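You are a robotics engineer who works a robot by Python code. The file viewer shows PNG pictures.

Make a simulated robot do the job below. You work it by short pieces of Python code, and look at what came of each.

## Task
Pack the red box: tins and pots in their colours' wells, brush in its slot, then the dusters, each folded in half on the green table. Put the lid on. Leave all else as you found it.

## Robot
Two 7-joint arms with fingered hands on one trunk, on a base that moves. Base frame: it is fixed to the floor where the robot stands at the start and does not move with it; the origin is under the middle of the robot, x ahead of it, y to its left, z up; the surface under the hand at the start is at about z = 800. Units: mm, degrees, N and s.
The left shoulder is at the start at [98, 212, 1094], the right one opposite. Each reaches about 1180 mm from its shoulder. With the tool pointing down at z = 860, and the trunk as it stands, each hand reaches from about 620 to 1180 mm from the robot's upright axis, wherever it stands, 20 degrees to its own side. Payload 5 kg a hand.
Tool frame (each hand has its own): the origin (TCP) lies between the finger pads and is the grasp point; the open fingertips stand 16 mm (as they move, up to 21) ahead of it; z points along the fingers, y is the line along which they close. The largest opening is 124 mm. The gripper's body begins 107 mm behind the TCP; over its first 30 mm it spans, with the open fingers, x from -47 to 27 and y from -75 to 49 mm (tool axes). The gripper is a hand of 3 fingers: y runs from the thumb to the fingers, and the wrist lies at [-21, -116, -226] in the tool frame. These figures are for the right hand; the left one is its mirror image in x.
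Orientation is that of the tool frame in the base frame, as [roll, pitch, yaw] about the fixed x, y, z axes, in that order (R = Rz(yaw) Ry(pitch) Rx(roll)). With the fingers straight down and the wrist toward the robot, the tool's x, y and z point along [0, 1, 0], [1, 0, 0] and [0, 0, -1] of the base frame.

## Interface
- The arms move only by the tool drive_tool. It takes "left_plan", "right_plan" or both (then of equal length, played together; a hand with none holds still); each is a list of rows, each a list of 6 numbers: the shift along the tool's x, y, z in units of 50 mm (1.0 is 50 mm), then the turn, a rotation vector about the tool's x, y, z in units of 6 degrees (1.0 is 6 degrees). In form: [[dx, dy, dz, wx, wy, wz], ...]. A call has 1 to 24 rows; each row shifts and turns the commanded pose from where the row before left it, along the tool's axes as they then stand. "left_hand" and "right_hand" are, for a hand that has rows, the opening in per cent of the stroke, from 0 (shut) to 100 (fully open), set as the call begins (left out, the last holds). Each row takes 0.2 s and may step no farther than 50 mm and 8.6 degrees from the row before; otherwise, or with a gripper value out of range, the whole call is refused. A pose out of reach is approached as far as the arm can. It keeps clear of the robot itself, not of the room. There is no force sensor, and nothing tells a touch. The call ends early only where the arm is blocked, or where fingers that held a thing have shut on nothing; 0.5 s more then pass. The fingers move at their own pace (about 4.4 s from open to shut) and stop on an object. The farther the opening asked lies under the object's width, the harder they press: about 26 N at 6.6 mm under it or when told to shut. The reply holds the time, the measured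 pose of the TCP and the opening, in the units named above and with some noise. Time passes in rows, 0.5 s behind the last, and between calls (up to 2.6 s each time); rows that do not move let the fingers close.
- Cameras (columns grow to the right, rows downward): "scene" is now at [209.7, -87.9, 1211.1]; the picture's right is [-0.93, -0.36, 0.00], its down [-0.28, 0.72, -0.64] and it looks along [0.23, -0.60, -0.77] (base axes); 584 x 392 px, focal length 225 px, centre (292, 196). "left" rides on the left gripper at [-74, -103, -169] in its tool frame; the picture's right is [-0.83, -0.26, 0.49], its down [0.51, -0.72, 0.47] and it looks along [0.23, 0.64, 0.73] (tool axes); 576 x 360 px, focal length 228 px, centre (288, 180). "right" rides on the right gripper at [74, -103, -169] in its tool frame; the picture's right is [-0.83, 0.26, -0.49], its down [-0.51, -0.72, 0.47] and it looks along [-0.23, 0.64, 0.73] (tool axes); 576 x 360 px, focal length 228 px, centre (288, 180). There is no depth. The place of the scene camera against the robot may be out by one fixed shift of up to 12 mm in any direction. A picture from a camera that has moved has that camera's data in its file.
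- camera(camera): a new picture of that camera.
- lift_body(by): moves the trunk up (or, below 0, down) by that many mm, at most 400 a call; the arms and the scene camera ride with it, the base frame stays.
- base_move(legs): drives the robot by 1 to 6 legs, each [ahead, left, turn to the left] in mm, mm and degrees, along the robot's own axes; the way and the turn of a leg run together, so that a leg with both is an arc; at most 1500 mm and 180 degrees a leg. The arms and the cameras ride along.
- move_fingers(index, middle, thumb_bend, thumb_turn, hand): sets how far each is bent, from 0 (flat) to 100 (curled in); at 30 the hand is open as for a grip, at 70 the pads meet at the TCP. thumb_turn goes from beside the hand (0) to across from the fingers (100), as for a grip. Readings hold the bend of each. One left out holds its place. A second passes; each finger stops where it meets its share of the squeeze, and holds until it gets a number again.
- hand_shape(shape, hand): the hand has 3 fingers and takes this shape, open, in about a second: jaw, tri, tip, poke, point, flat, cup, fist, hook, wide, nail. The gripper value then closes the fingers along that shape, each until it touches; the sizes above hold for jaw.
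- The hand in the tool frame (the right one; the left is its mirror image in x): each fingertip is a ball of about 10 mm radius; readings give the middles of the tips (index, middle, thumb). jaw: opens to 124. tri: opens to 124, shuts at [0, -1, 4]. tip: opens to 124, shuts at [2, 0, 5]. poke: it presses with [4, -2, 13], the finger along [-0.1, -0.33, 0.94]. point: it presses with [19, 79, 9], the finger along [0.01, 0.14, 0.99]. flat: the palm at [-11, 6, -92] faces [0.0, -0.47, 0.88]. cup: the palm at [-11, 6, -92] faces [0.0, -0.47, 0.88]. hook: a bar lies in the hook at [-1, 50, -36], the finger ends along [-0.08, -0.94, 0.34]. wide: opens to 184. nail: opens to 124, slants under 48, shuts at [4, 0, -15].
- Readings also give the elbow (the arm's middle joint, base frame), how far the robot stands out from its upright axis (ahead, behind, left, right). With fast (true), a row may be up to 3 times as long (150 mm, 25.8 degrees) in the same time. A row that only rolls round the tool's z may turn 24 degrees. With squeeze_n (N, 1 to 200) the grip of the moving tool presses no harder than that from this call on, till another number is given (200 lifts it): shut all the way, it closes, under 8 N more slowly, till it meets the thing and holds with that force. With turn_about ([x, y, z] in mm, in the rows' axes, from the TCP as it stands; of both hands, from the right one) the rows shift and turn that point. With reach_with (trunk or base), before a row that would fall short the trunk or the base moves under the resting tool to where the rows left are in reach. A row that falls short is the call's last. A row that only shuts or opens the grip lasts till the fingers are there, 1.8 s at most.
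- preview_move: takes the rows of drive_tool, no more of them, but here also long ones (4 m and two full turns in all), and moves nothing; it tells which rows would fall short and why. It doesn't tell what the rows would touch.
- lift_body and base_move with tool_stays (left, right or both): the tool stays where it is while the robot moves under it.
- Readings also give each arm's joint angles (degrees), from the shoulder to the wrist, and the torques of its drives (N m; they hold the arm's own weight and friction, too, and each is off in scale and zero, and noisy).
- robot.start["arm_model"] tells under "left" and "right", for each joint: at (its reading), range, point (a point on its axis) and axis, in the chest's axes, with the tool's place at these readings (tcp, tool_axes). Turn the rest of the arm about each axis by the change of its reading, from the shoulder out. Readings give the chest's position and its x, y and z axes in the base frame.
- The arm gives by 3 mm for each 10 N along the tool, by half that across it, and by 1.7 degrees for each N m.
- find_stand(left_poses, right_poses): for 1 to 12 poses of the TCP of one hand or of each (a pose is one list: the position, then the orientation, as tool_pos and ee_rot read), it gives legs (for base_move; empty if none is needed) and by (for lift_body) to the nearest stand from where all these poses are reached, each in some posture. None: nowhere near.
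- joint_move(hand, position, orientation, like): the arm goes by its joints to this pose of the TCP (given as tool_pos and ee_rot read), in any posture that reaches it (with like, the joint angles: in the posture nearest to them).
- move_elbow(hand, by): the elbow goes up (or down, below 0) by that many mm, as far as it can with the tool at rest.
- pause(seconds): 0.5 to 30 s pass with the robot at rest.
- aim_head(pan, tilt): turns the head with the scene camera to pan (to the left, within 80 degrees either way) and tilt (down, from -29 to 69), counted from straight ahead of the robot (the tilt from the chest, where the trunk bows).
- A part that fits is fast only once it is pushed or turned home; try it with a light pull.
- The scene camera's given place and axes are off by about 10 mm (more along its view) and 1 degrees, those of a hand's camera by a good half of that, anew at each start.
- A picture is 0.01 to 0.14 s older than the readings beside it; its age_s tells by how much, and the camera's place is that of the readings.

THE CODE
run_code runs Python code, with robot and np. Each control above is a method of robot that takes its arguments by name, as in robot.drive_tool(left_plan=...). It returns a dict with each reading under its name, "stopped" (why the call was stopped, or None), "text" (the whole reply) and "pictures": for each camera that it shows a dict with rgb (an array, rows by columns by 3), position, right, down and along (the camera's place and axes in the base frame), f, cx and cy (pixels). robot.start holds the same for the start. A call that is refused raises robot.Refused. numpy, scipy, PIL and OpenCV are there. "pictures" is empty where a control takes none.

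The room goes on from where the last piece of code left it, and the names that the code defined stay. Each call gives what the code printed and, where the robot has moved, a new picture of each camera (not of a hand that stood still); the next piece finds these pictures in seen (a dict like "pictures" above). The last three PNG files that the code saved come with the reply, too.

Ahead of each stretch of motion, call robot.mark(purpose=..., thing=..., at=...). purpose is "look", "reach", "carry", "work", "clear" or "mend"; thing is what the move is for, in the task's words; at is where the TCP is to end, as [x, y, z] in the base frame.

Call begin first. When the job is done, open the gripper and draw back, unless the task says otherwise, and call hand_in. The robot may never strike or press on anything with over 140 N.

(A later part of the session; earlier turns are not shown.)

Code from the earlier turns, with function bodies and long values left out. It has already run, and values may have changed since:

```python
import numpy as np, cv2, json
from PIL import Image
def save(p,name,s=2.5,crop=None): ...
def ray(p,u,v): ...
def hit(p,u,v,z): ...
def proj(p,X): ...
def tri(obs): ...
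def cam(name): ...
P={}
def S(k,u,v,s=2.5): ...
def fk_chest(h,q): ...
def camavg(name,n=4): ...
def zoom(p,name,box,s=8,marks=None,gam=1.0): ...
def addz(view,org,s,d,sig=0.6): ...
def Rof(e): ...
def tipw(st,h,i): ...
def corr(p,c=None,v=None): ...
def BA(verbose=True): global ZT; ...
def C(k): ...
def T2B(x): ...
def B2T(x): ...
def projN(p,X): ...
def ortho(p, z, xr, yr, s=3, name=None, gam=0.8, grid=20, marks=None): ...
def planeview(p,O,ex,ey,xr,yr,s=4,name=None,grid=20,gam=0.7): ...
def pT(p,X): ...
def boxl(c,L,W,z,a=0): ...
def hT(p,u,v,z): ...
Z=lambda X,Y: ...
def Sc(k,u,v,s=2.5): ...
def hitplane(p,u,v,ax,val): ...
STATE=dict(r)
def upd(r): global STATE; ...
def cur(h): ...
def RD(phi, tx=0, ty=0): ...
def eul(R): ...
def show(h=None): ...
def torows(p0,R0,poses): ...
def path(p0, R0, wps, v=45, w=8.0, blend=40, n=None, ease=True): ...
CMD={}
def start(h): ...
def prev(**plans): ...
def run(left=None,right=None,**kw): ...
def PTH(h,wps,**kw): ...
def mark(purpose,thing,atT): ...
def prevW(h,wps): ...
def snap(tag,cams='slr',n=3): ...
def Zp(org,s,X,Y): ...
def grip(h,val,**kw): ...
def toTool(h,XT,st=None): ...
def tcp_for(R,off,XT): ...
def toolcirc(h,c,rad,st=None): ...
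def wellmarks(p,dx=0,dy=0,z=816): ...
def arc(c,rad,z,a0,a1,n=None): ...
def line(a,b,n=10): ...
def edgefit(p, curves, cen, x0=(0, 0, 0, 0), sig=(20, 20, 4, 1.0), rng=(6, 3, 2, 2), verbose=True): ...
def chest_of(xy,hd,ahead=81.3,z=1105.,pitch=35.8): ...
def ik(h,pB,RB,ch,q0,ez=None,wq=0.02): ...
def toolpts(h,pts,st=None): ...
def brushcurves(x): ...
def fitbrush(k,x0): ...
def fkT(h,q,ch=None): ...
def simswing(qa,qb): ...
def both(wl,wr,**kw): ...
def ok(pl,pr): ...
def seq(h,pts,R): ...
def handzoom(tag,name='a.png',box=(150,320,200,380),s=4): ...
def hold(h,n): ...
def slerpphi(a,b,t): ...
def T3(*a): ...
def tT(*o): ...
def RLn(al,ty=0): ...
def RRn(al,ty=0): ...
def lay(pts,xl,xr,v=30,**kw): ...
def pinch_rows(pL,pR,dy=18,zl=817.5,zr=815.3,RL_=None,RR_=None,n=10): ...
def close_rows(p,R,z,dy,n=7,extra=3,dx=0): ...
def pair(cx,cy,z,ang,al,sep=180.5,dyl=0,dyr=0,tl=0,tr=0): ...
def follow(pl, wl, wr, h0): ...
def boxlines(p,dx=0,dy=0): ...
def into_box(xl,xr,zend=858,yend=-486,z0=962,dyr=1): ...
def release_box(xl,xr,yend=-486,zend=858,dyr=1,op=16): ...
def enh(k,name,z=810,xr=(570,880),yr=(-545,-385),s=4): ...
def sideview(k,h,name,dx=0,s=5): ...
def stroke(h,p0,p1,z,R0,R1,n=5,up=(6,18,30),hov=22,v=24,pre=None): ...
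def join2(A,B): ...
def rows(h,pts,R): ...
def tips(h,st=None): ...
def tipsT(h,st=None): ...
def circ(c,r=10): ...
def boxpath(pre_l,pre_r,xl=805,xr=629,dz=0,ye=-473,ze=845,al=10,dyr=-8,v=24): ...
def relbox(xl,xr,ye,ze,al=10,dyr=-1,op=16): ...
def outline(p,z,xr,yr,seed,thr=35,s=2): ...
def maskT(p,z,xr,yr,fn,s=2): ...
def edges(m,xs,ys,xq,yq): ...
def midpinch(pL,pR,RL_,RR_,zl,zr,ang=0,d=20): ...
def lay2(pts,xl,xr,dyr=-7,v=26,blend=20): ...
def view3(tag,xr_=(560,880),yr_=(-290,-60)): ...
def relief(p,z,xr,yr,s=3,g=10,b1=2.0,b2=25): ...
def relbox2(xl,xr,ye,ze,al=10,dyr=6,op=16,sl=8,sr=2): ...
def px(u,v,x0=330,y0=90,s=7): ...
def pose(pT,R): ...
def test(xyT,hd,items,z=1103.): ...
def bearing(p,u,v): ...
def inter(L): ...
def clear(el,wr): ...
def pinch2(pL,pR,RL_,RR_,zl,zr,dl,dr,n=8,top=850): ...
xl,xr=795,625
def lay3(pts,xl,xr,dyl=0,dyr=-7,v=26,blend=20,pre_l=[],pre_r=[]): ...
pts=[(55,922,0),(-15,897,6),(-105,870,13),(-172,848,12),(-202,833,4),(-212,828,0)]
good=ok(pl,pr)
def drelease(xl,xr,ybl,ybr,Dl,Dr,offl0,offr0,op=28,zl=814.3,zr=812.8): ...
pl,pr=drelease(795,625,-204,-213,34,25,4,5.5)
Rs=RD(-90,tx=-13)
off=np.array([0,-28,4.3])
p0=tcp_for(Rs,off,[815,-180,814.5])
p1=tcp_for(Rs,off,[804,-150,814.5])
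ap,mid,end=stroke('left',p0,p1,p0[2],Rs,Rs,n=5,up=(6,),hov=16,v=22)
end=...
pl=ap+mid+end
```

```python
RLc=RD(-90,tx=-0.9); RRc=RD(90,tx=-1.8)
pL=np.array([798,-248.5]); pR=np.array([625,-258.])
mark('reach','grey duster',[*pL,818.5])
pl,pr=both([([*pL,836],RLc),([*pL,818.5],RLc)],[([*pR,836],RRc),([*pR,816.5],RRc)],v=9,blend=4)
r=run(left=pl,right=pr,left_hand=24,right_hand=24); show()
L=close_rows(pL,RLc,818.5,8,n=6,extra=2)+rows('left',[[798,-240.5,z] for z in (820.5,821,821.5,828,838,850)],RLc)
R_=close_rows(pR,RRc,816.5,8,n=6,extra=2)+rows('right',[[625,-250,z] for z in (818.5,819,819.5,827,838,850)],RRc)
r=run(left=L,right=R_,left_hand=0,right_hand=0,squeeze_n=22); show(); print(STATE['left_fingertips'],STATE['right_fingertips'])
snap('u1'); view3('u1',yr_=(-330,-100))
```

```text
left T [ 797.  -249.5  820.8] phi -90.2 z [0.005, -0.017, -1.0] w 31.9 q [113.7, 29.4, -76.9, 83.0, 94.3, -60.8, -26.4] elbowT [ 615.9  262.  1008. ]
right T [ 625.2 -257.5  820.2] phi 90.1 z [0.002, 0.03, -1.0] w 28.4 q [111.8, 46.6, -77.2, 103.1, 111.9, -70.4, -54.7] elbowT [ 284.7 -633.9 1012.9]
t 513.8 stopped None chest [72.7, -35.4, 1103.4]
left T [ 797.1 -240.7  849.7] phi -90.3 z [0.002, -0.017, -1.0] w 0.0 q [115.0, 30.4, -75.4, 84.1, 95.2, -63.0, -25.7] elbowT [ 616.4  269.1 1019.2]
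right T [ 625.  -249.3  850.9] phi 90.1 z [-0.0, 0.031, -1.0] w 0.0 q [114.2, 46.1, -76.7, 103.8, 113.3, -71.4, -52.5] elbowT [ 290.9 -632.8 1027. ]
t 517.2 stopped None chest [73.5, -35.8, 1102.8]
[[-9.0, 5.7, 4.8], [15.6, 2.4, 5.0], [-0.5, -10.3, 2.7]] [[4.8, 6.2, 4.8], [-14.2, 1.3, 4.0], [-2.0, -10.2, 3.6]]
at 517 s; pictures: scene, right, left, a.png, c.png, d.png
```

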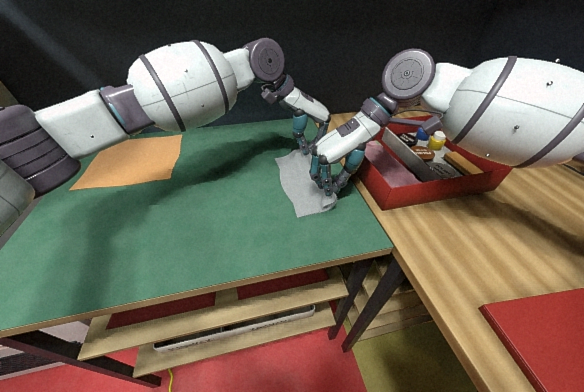

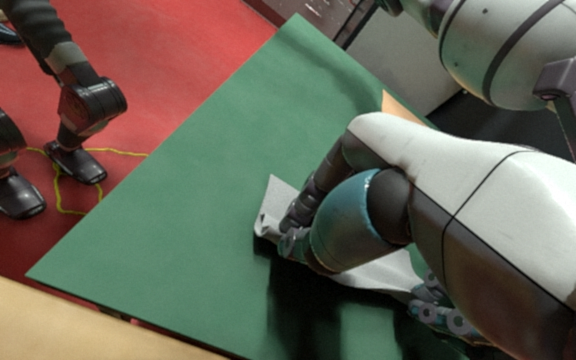

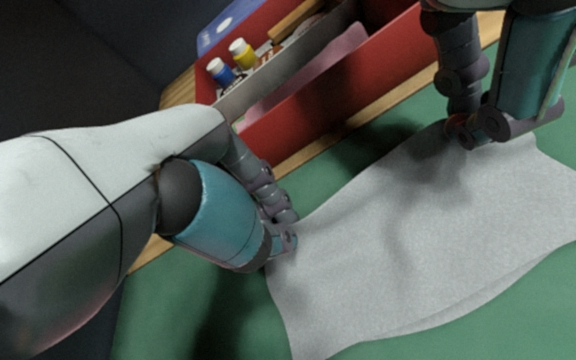

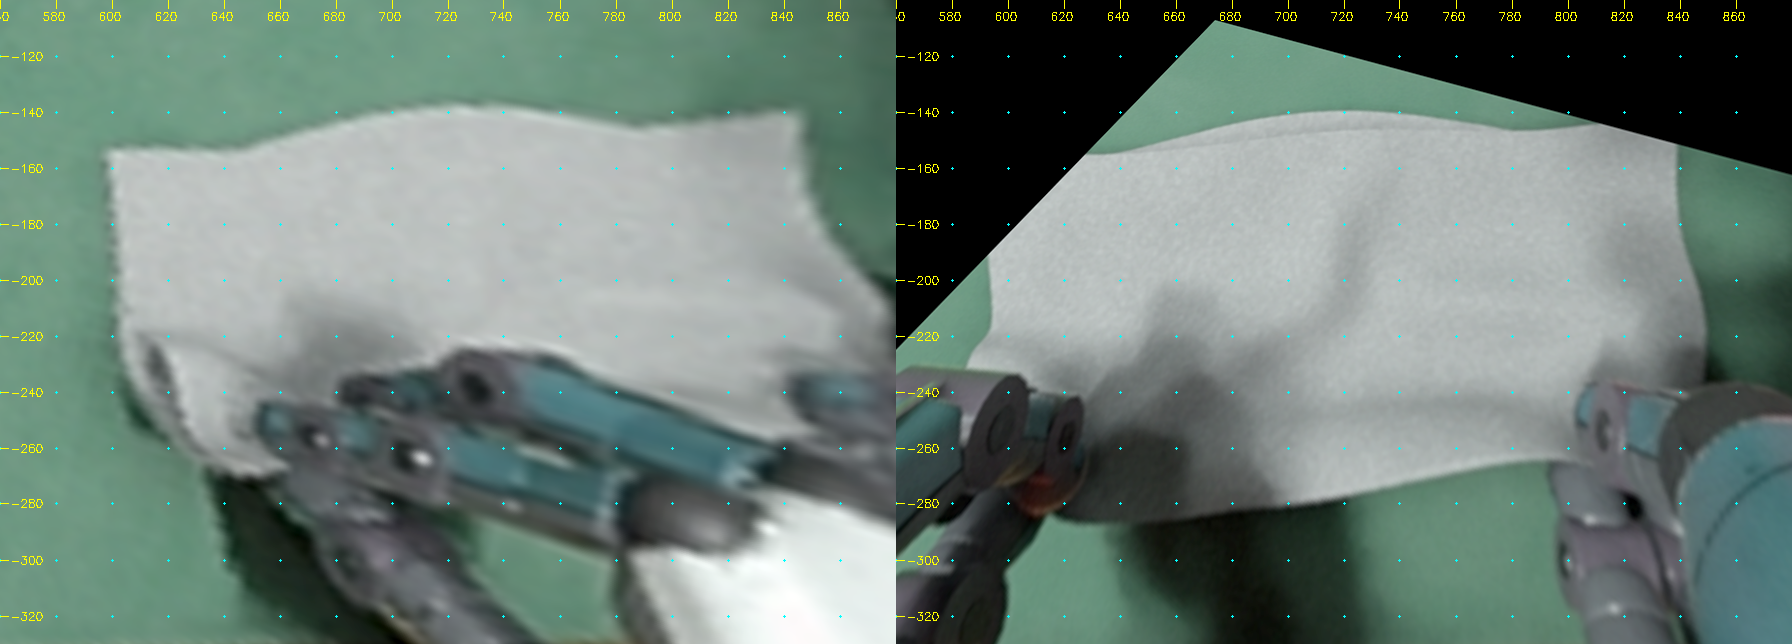

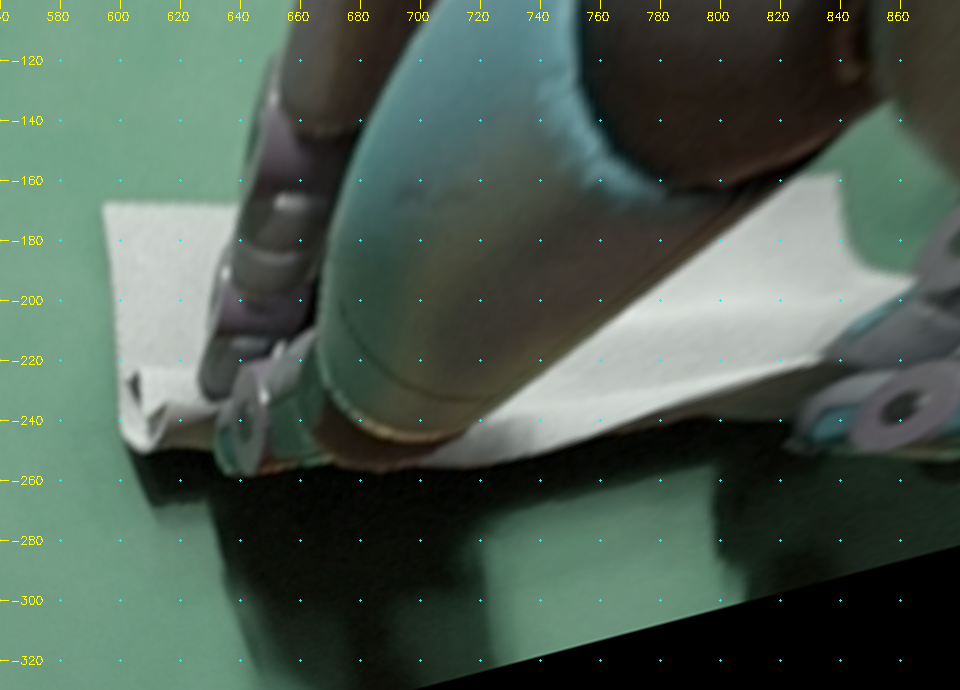

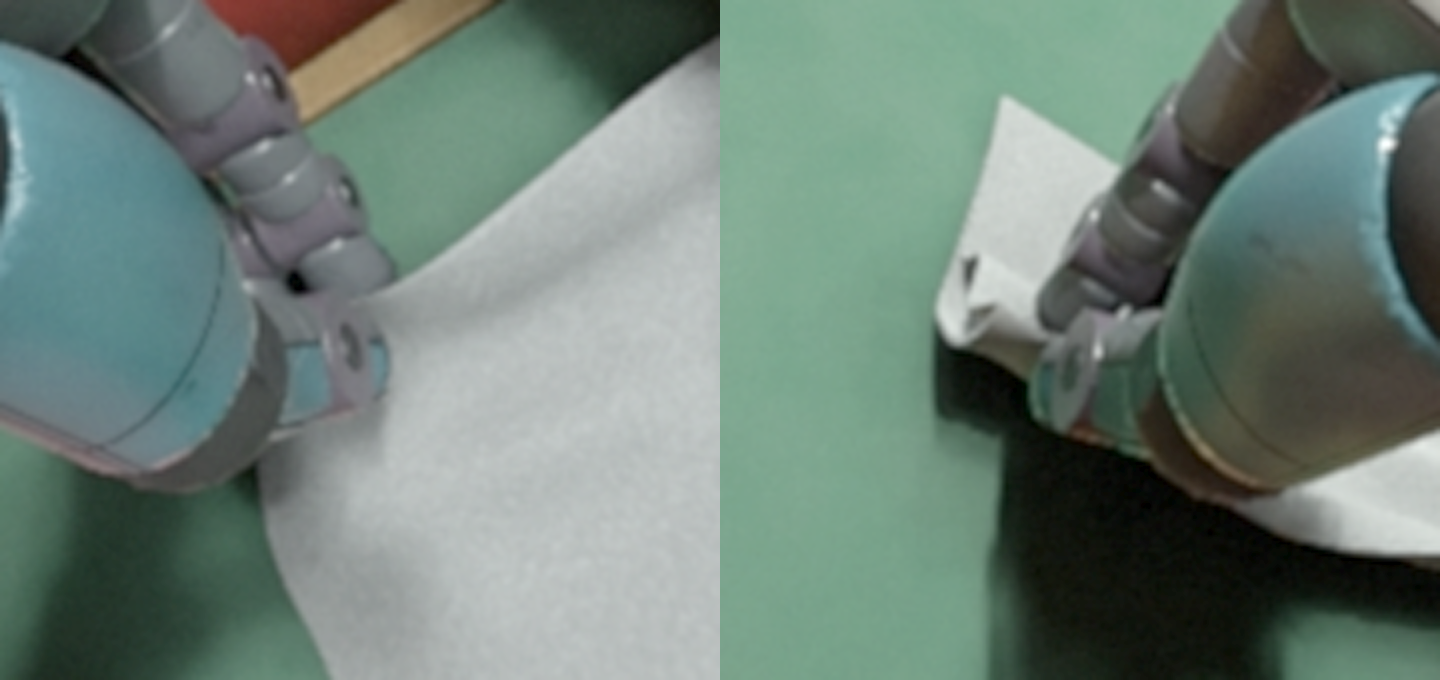

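```python
def boxpath2(pre_l,pre_r,xl,xr,ye,ze,al=10,dyr=-5,v=24):
    pts=[(-358,922,6),(-410,895,al),(ye+28,ze+15,al),(ye,ze,al)]
    wl=pre_l+[([xl,y,z],RD(-89,tx=a)) for y,z,a in pts]; wr=pre_r+[([xr,y+dyr,z],RD(91,tx=-a)) for y,z,a in pts]
    pl=PTH('left',wl,v=v,blend=20)
    return pl,follow(pl,wl,wr,(B2T(start('left')[0]),B2T(start('right')[0])))
pl,pr=boxpath2([([797.5,-256,900],RD(-90)),([797,-305,932],RD(-89.5,tx=2))],[([626,-264,900],RD(90,tx=-1.5)),([627,-311,932],RD(90.5,tx=-2))],797,627.5,-481,859)
good=ok(pl,pr); print(len(pl),good,[round(float(np.linalg.norm(a[0]-b[0])),1) for a,b in zip(pl,pr)])
mark('carry','grey duster',[797,-481,859])
if good:
    r=run(left=pl,right=pr); show()
    snap('u2')
    zoom(P['su2'],'a.png',(330,90,520,220),s=7,gam=0.8)
    Image.fromarray(np.hstack([cv2.resize(P[k+'u2']['rgb'],None,fx=1.6,fy=1.6,interpolation=cv2.INTER_CUBIC) for k in 'lr'])).save('c.png')
```

```text
14 True [172.9, 172.3, 171.6, 170.9, 170.3, 169.9, 169.7, 169.6, 169.6, 169.6, 169.6, 169.6, 169.6, 169.6]
left T [ 795.9 -480.6  858.1] phi -89.1 z [-0.003, 0.174, -0.985] w 0.0 q [123.0, -6.0, -80.2, 41.9, 92.7, -70.4, -27.9] elbowT [ 583.2  -29.8 1071.1]
right T [ 627.  -485.7  859.9] phi 91.1 z [-0.004, 0.177, -0.984] w 0.0 q [110.3, 56.5, -69.9, 82.9, 127.2, -88.3, -80.4] elbowT [ 211.6 -672.8 1022.9]
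t 520.4 stopped None chest [73.8, -35.7, 1101.6]
at 520 s; pictures: scene, right, left, a.png, c.png
```

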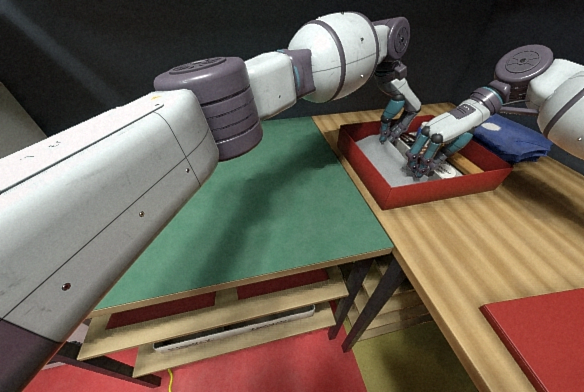

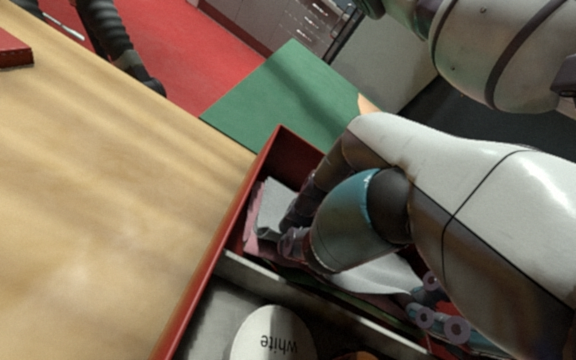

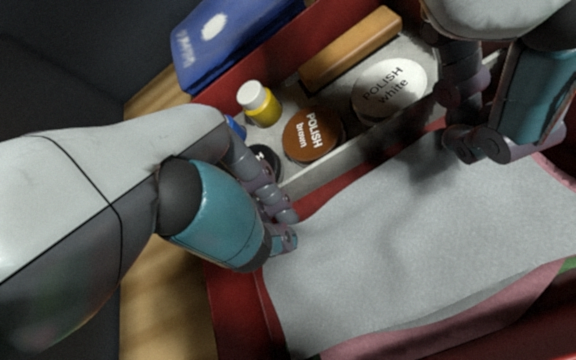

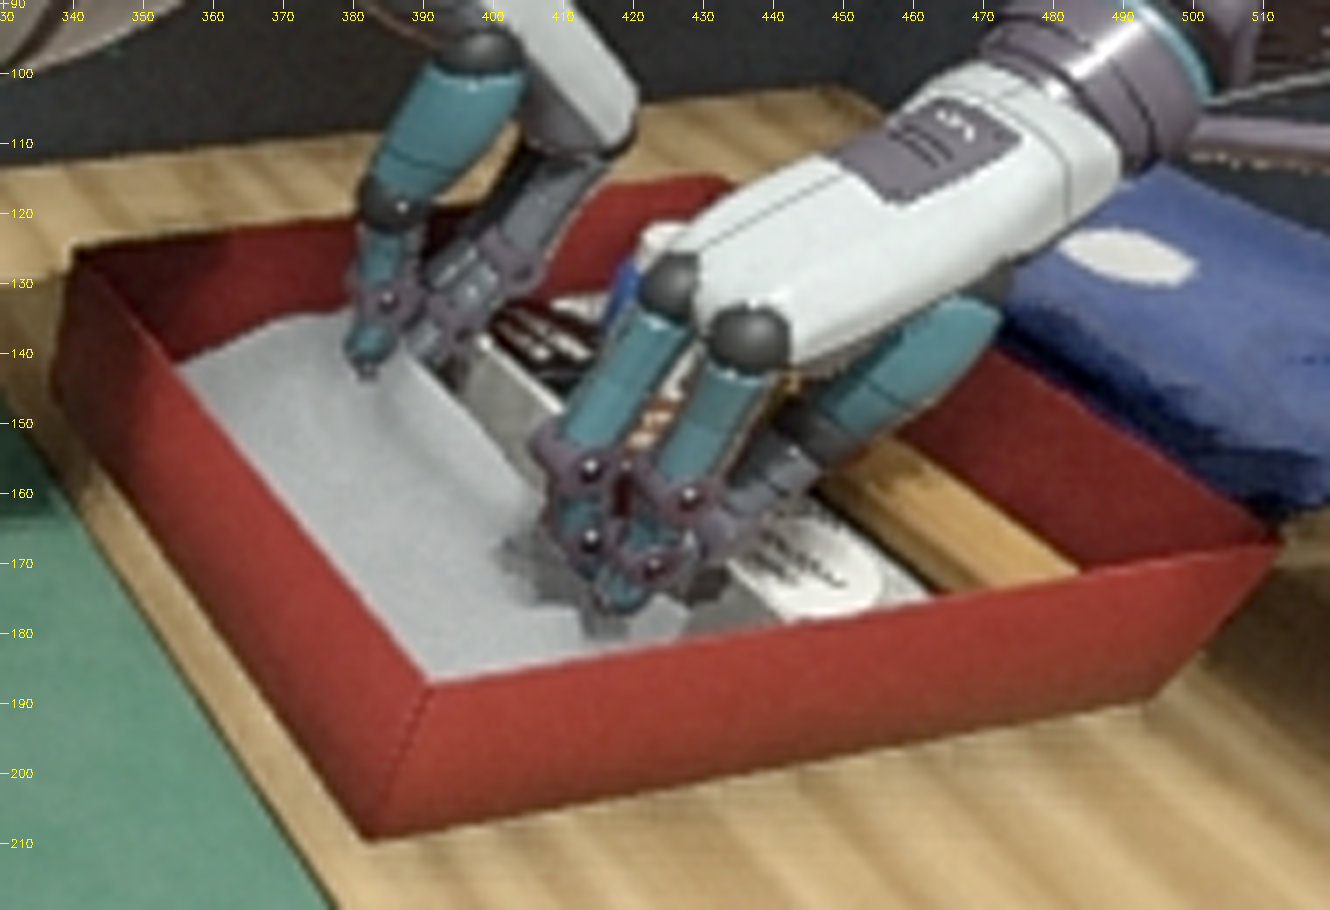

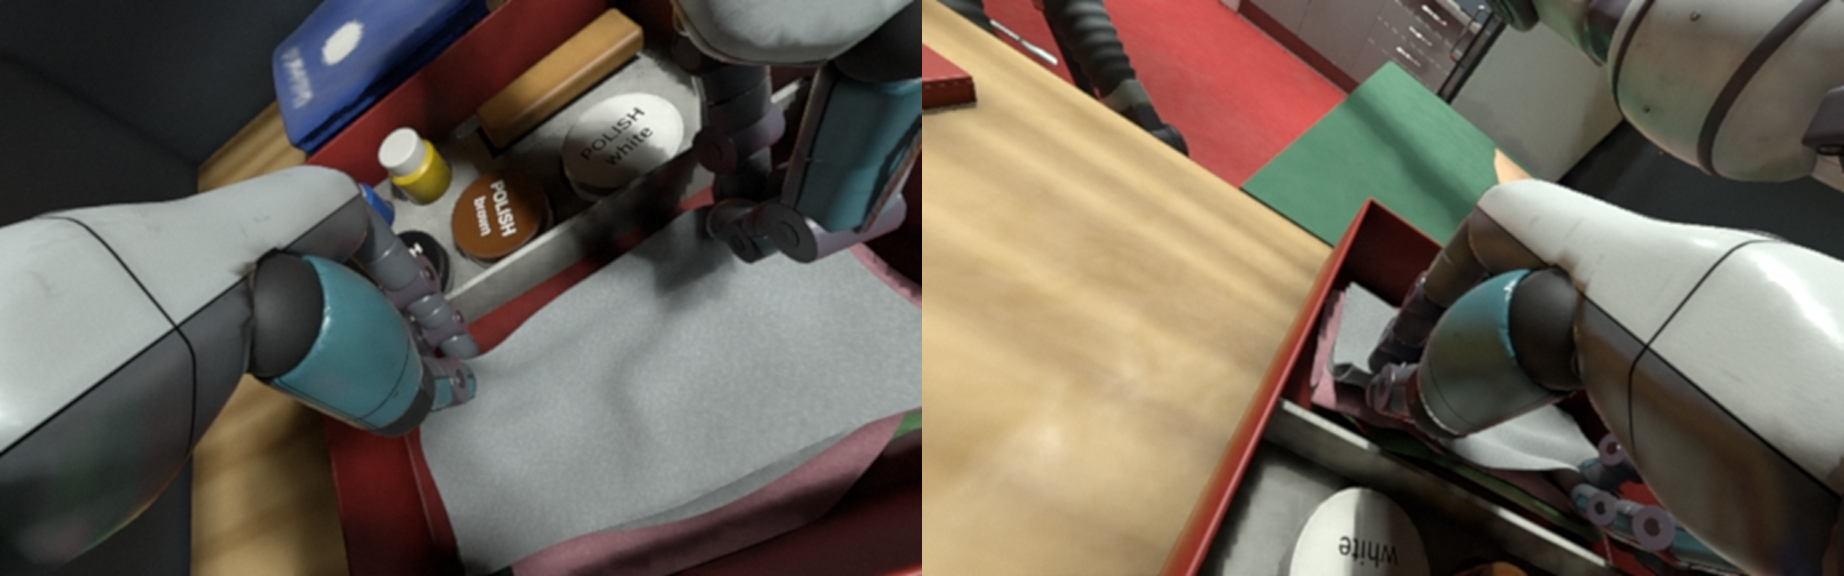

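```python
mark('clear','grey duster',[797,-458,930])
def relbox3(xl,xr,ye,ze,al=10,dyr=-5,op=15,sl=9,sr=6):
    f=[.35,.7,1,1,1,1,1,1]; up=[.5,1.5,3,5,10,24,48,71]; back=[0,0,0,0,0,1,5,14]
    L=[(T2B([xl,ye+sl*a+b,ze+u_]),RD(-89,tx=al)) for a,u_,b in zip(f,up,back)]
    R_=[(T2B([xr,ye+dyr+sr*a+b,ze+u_]),RD(91,tx=-al)) for a,u_,b in zip(f,up,back)]
    return run(left=L,right=R_,left_hand=op,right_hand=op)
r=relbox3(797,627.5,-481,859); show()
snap('u3')
zoom(P['su3'],'a.png',(330,90,520,220),s=7,gam=0.8)
a=[ortho(P[k+'u3'],825,(560,890),(-560,-340),s=2.8,gam=0.7) for k in 'lr']
Image.fromarray(np.hstack(a)).save('c.png')
```

```text
left T [ 797.  -457.3  929. ] phi -89.0 z [-0.001, 0.174, -0.985] w 19.7 q [129.2, -2.3, -83.5, 46.7, 99.2, -72.3, -25.7] elbowT [ 595.4   -2.  1120. ]
right T [ 627.4 -466.1  930.4] phi 91.1 z [-0.003, 0.174, -0.985] w 18.3 q [115.4, 56.0, -69.0, 85.0, 128.9, -90.3, -74.3] elbowT [ 220.7 -672.3 1048.1]
t 523.1 stopped None chest [73.9, -36.0, 1101.3]
at 523 s; pictures: scene, right, left, a.png, c.png
```

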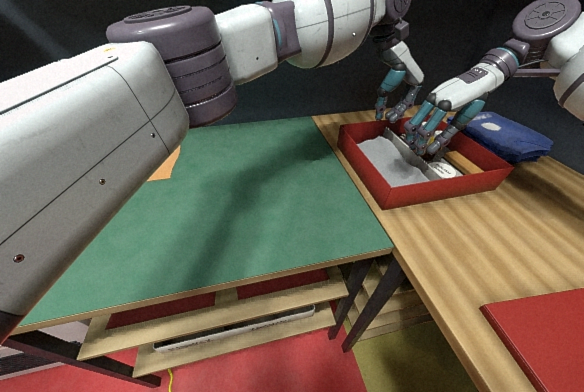

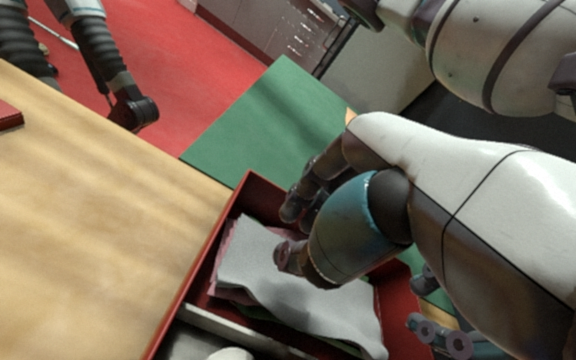

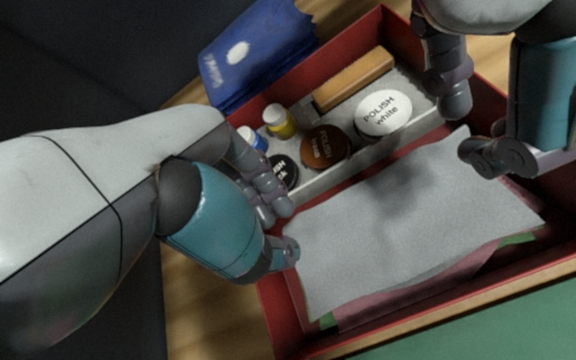

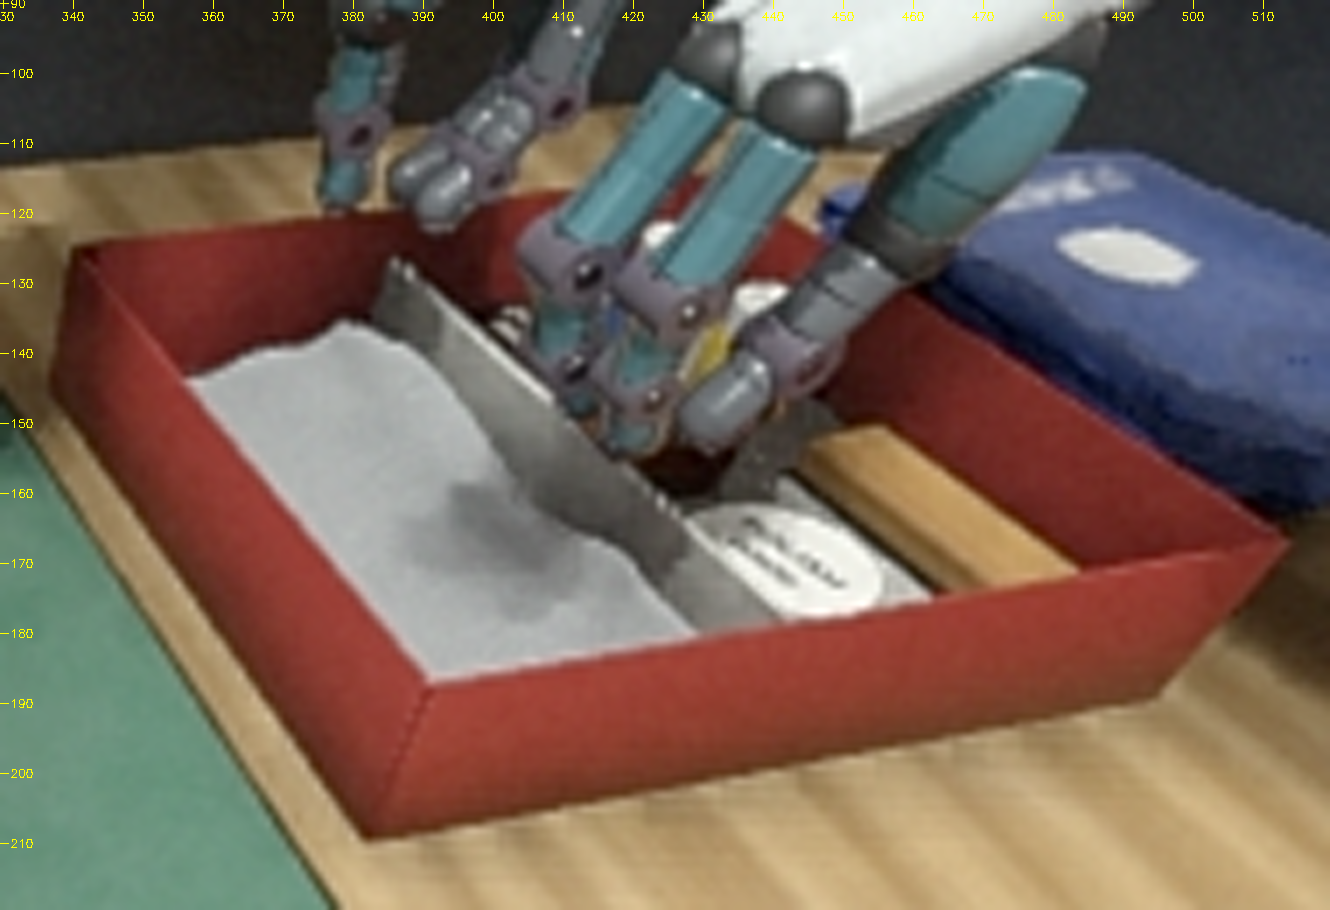

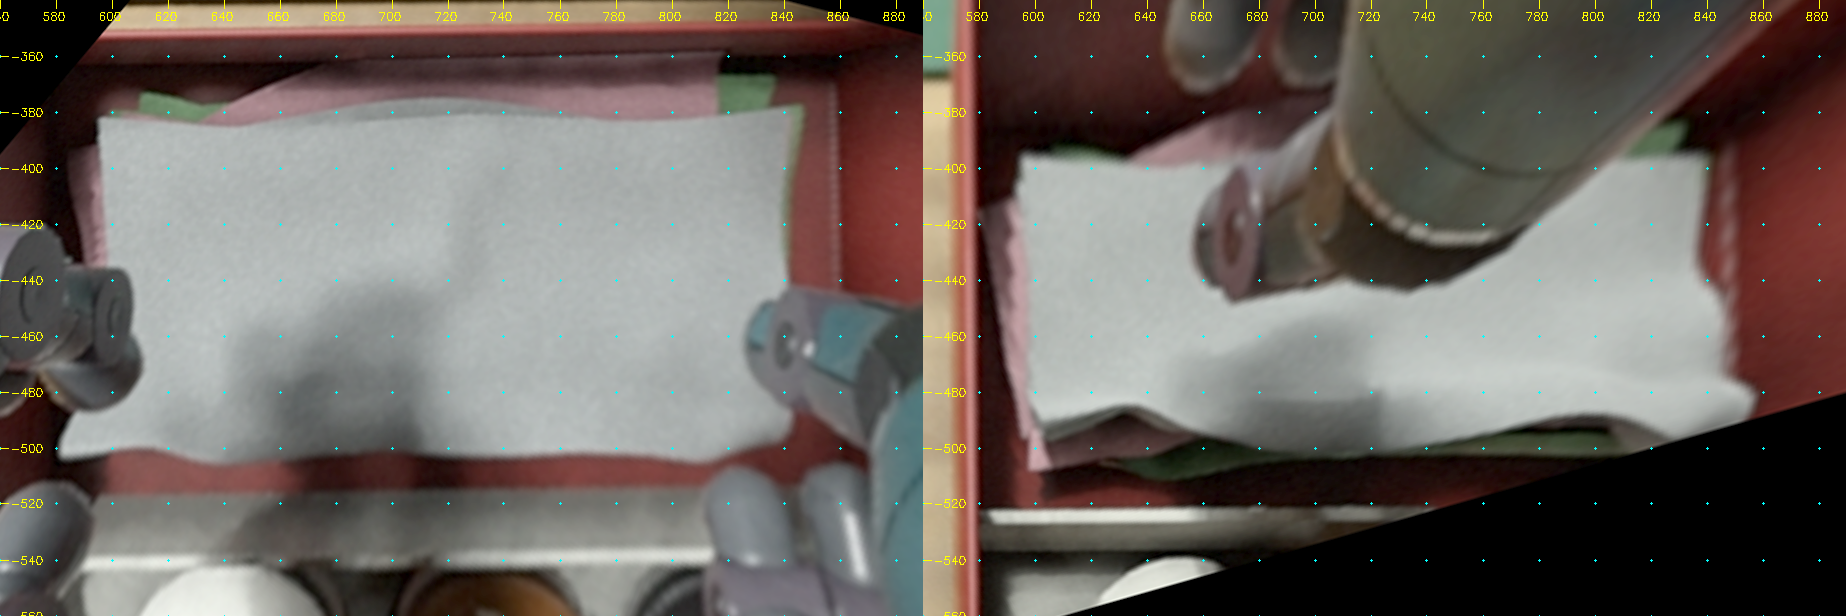

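```python
mark('reach','orange duster',[910,-371,929])
r=upd(robot.base_move(legs=[[68,15,6]])); CMD.clear(); show(); print(r['text'][:400]); print(STATE['robot x, y, heading'])
snap('u4')
ortho(P['su4'],803,(760,1120),(100,480),s=2.6,name='a.png');
```

```text
left T [ 906.8 -375.9  930.7] phi -83.2 z [-0.017, 0.173, -0.985] w 19.7 q [129.2, -2.4, -83.4, 46.6, 99.3, -72.3, -25.7] elbowT [ 661.6   57.1 1119.8]
right T [ 739.8 -400.9  931.8] phi 97.0 z [-0.019, 0.173, -0.985] w 18.3 q [115.4, 56.0, -69.0, 85.0, 128.9, -90.3, -74.3] elbowT [ 357.2 -646.8 1047.9]
t 524.8 stopped None chest [144.3, -41.3, 1101.7]
t: 524.8
left_tool_pos: [823.6, -534.1, 930.7]
left_ee_rot: [-170.0, -0.2, -3.7]
left_grip_width: 19.7
left_shape: jaw
left_bend: [64.0, 64.0, 64.0, 100.0]
left_fingertips: [[-9.0, 19.2, 5.0], [14.6, 18.7, 5.0], [0.5, -21.2, 3.9]]
left_joint angles: [129.2, -2.4, -83.4, 46.6, 99.3, -72.3, -25.7]
left_joint torques: [50.74, 1.86, 15.12, 7.21, 0.63, 0.79, 0.46]
left_elbow: [661.0, -63.9, 1119.8]
rig
[67.9, -15.4, -20.1]
at 525 s; pictures: scene, right, left, a.png
```

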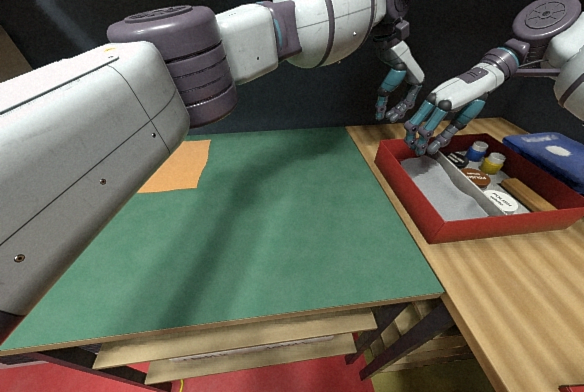

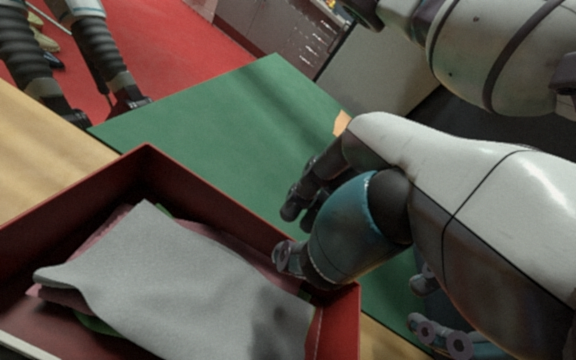

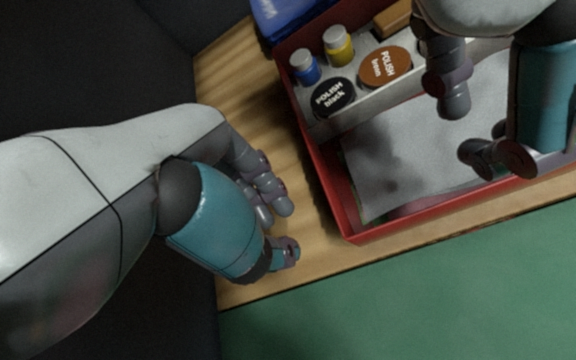

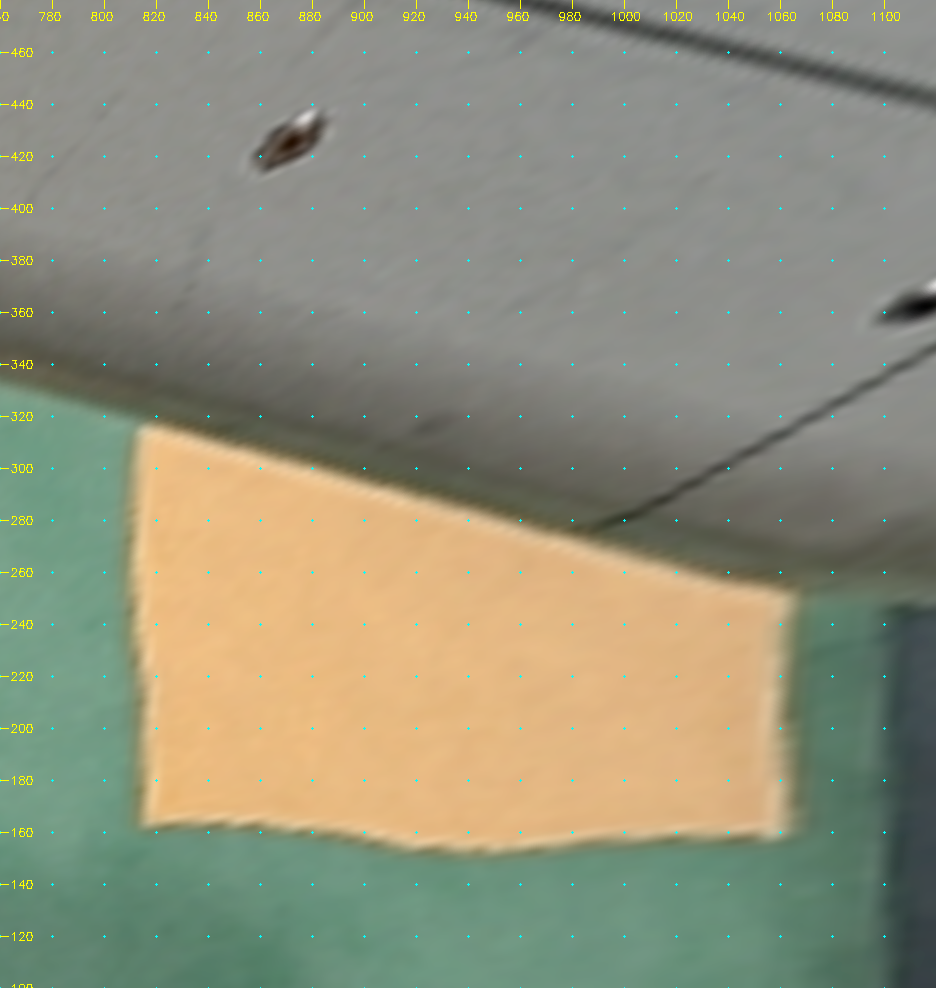

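```python
RLo=RD(-91.5,tx=0,ty=2); RRo=RD(88.5,tx=-0.9)
pL=np.array([1011,268.]); pR=np.array([839,265.])
mark('reach','orange duster',[*pL,818])
pl,pr=both([([925,-280,932],RD(-86,tx=6)),([1003,190,880],RD(-91,ty=3)),([*pL,838],RLo)],[([755,-300,932],RD(94,tx=-6)),([830,186,880],RRo),([*pR,837],RRo)],v=46,blend=40)
good=ok(pl,pr); print(len(pl),good)
if good:
    r=run(left=pl,right=pr,left_hand=45,right_hand=45,squeeze_n=22); show()
    snap('t1')
    tl,tr_=tipsT('left'),tipsT('right'); print(tl,tr_)
    mk=[circ(c) for c in list(tl)+list(tr_)]
    a=[ortho(P[k+'t1'],zz,(780,1120),(120,460),s=2.6,marks=mk) for k,zz in (('l',807),('r',807))]
    Image.fromarray(np.hstack(a)).save('a.png')
    ortho(P['st1'],803,(780,1120),(120,460),s=2.6,name='c.png');
```

```text
17 True
left T [1012.2  267.6  837. ] phi -91.7 z [0.035, -0.001, -0.999] w 54.2 q [115.9, 48.2, -72.6, 55.0, 114.4, -83.8, -78.0] elbowT [ 593.9  463.2 1038.9]
right T [840.3 265.  836.7] phi 88.4 z [-0.005, 0.016, -1.0] w 53.4 q [120.4, -6.1, -85.1, 64.1, 102.5, -59.8, -33.3] elbowT [ 609.1 -219.2 1046.2]
t 528.7 stopped None chest [145.5, -42.5, 1100.8]
[[1003.9  230.8  832.4]
 [1026.5  230.1  832.4]
 [1013.6  306.   832.8]] [[832.2 302.2 832.5]
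 [858.2 301.3 832.4]
 [839.4 226.  831.4]]
at 529 s; pictures: scene, right, left, a.png, c.png
```

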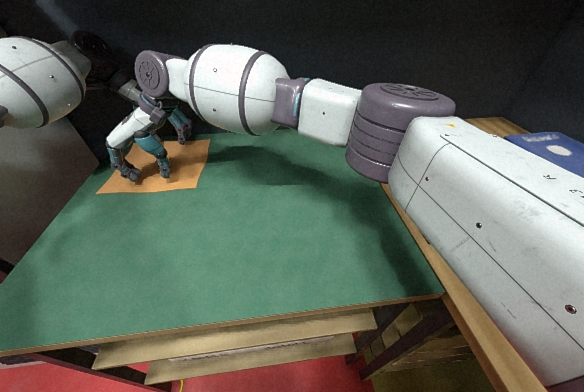

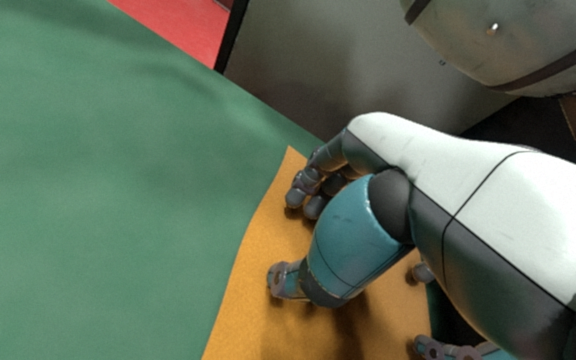

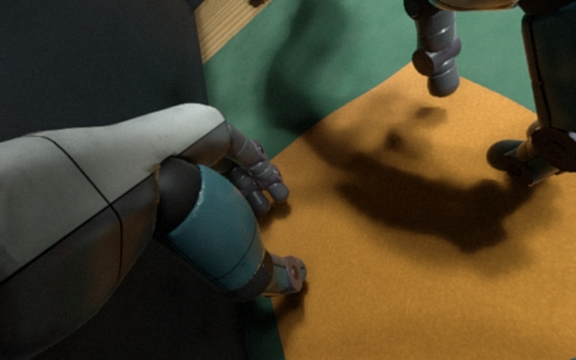

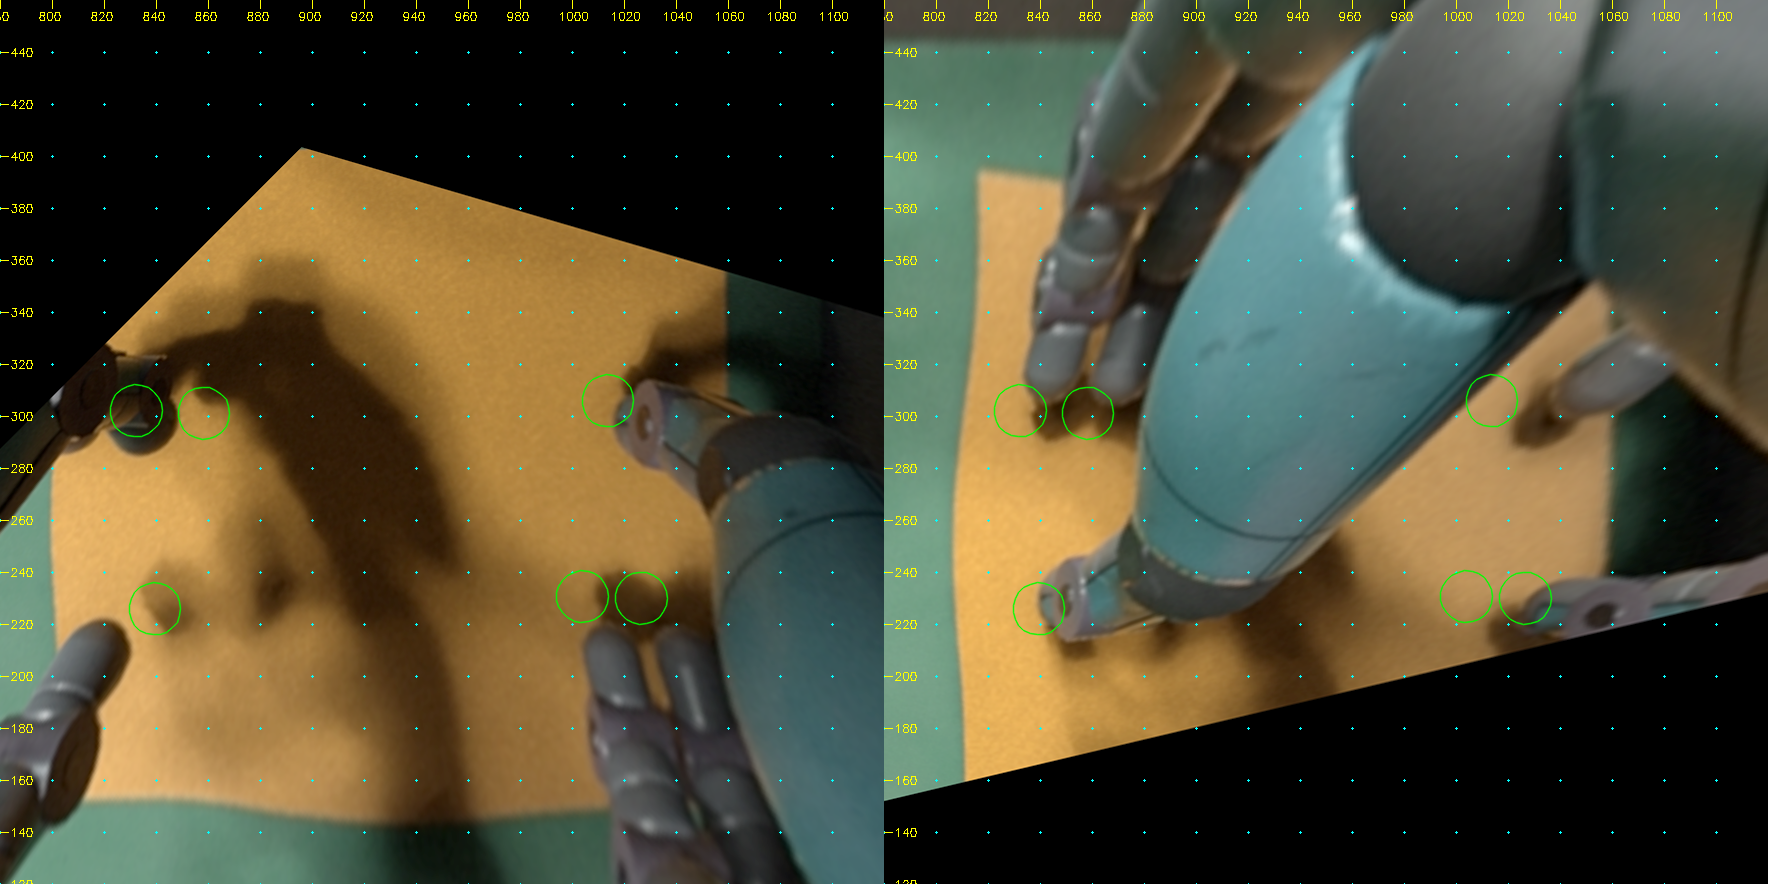

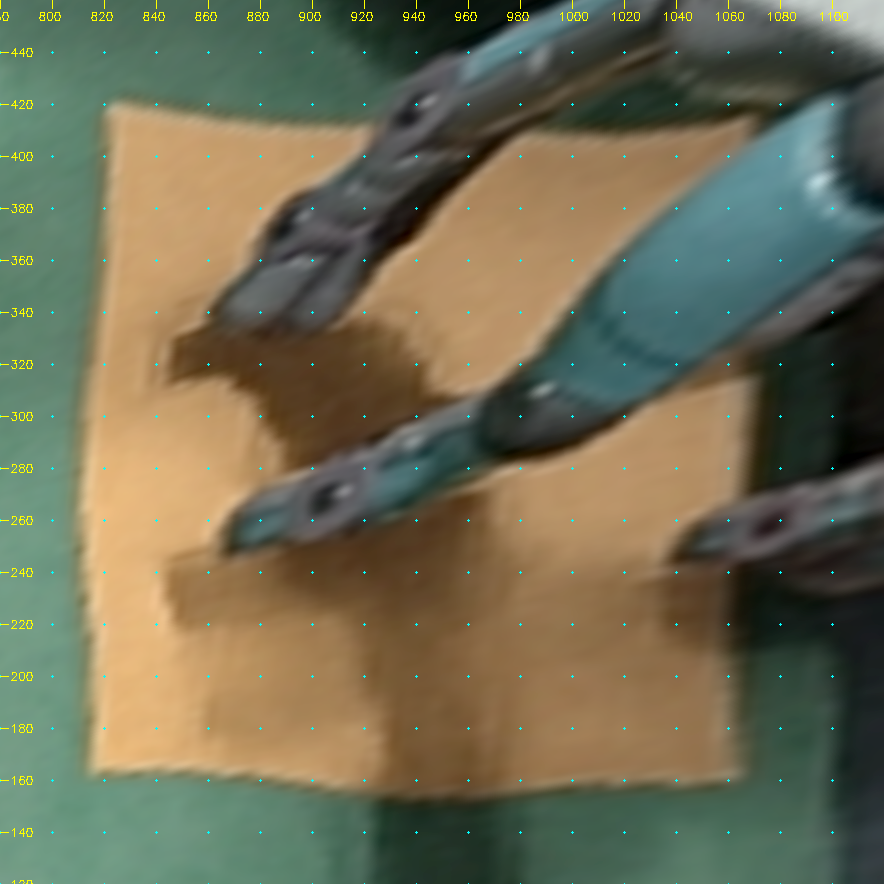

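```python
pL=np.array([1012,270.5]); pR=np.array([836,269.5])
pl,pr=both([([*pL,828],RLo),([*pL,818.3],RLo)],[([836.5,268.5,827],RRo),([*pR,816.3],RRo)],v=10,blend=5)
r=run(left=pl,right=pr); show()
zL=B2T(cur('left')[0])[2]; zR=B2T(cur('right')[0])[2]
zl=818.3 if 1.0<zL-818.3<2.6 else (zL-2 if zL-818.3>=2.6 else 816.8); zr=816.3 if 1.0<zR-816.3<2.6 else (zR-2 if zR-816.3>=2.6 else 814.8); print(zL,zR,zl,zr)
mark('work','orange duster',[1012.4,284.5,850])
L=close_rows(pL,RLo,zl,14,n=9,extra=3,dx=.4)+rows('left',[[1012.4,284.5,z] for z in (zl+2,zl+2.5,zl+2.5,zl+3,828,838,850)],RLo)
R_=close_rows(pR,RRo,zr,14,n=9,extra=3,dx=.4)+rows('right',[[836.4,283.5,z] for z in (zr+2,zr+2.5,zr+2.5,zr+3,827,838,850)],RRo)
r=run(left=L,right=R_,left_hand=0,right_hand=0,squeeze_n=24); show(); print(STATE['left_fingertips'],STATE['right_fingertips'])
snap('t2'); handzoom('t2','d.png')
a=[ortho(P[k+'t2'],zz,(780,1120),(120,460),s=2.6) for k,zz in (('l',807),('r',807))]
Image.fromarray(np.hstack(a)).save('a.png')
ortho(P['st2'],803,(780,1120),(120,460),s=2.6,name='c.png');
```

```text
left T [1012.7  270.1  820.4] phi -91.7 z [0.035, -0.006, -0.999] w 54.2 q [114.4, 47.9, -72.0, 54.2, 114.3, -83.1, -79.2] elbowT [ 594.1  462.3 1029.9]
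right T [836.7 269.3 819.3] phi 88.5 z [-0.003, 0.009, -1.0] w 53.9 q [119.2, -6.5, -85.6, 64.0, 101.3, -59.2, -33.1] elbowT [ 608.  -215.2 1035.9]
t 530.0 stopped None chest [145.1, -41.8, 1100.6]
820.4 819.3 818.3 817.3
left T [1013.4  284.4  848.6] phi -91.7 z [0.033, -0.001, -0.999] w 1.7 q [115.9, 48.3, -70.7, 53.5, 113.5, -85.9, -78.8] elbowT [ 593.5  465.4 1041. ]
right T [837.8 283.9 849.7] phi 88.5 z [-0.001, 0.016, -1.0] w 0.0 q [120.9, -8.1, -84.3, 62.6, 102.1, -60.3, -32.5] elbowT [ 609. -203. 1052.]
t 535.0 stopped None chest [145.7, -41.5, 1101.7]
[[-8.9, 21.4, 4.9], [15.0, -2.0, 1.9], [-3.0, 6.2, -0.9]] [[9.8, -4.0, 3.3], [-14.0, -4.1, 1.6], [0.8, -17.8, 2.0]]
at 535 s; pictures: scene, right, left, d.png, a.png, c.png
```

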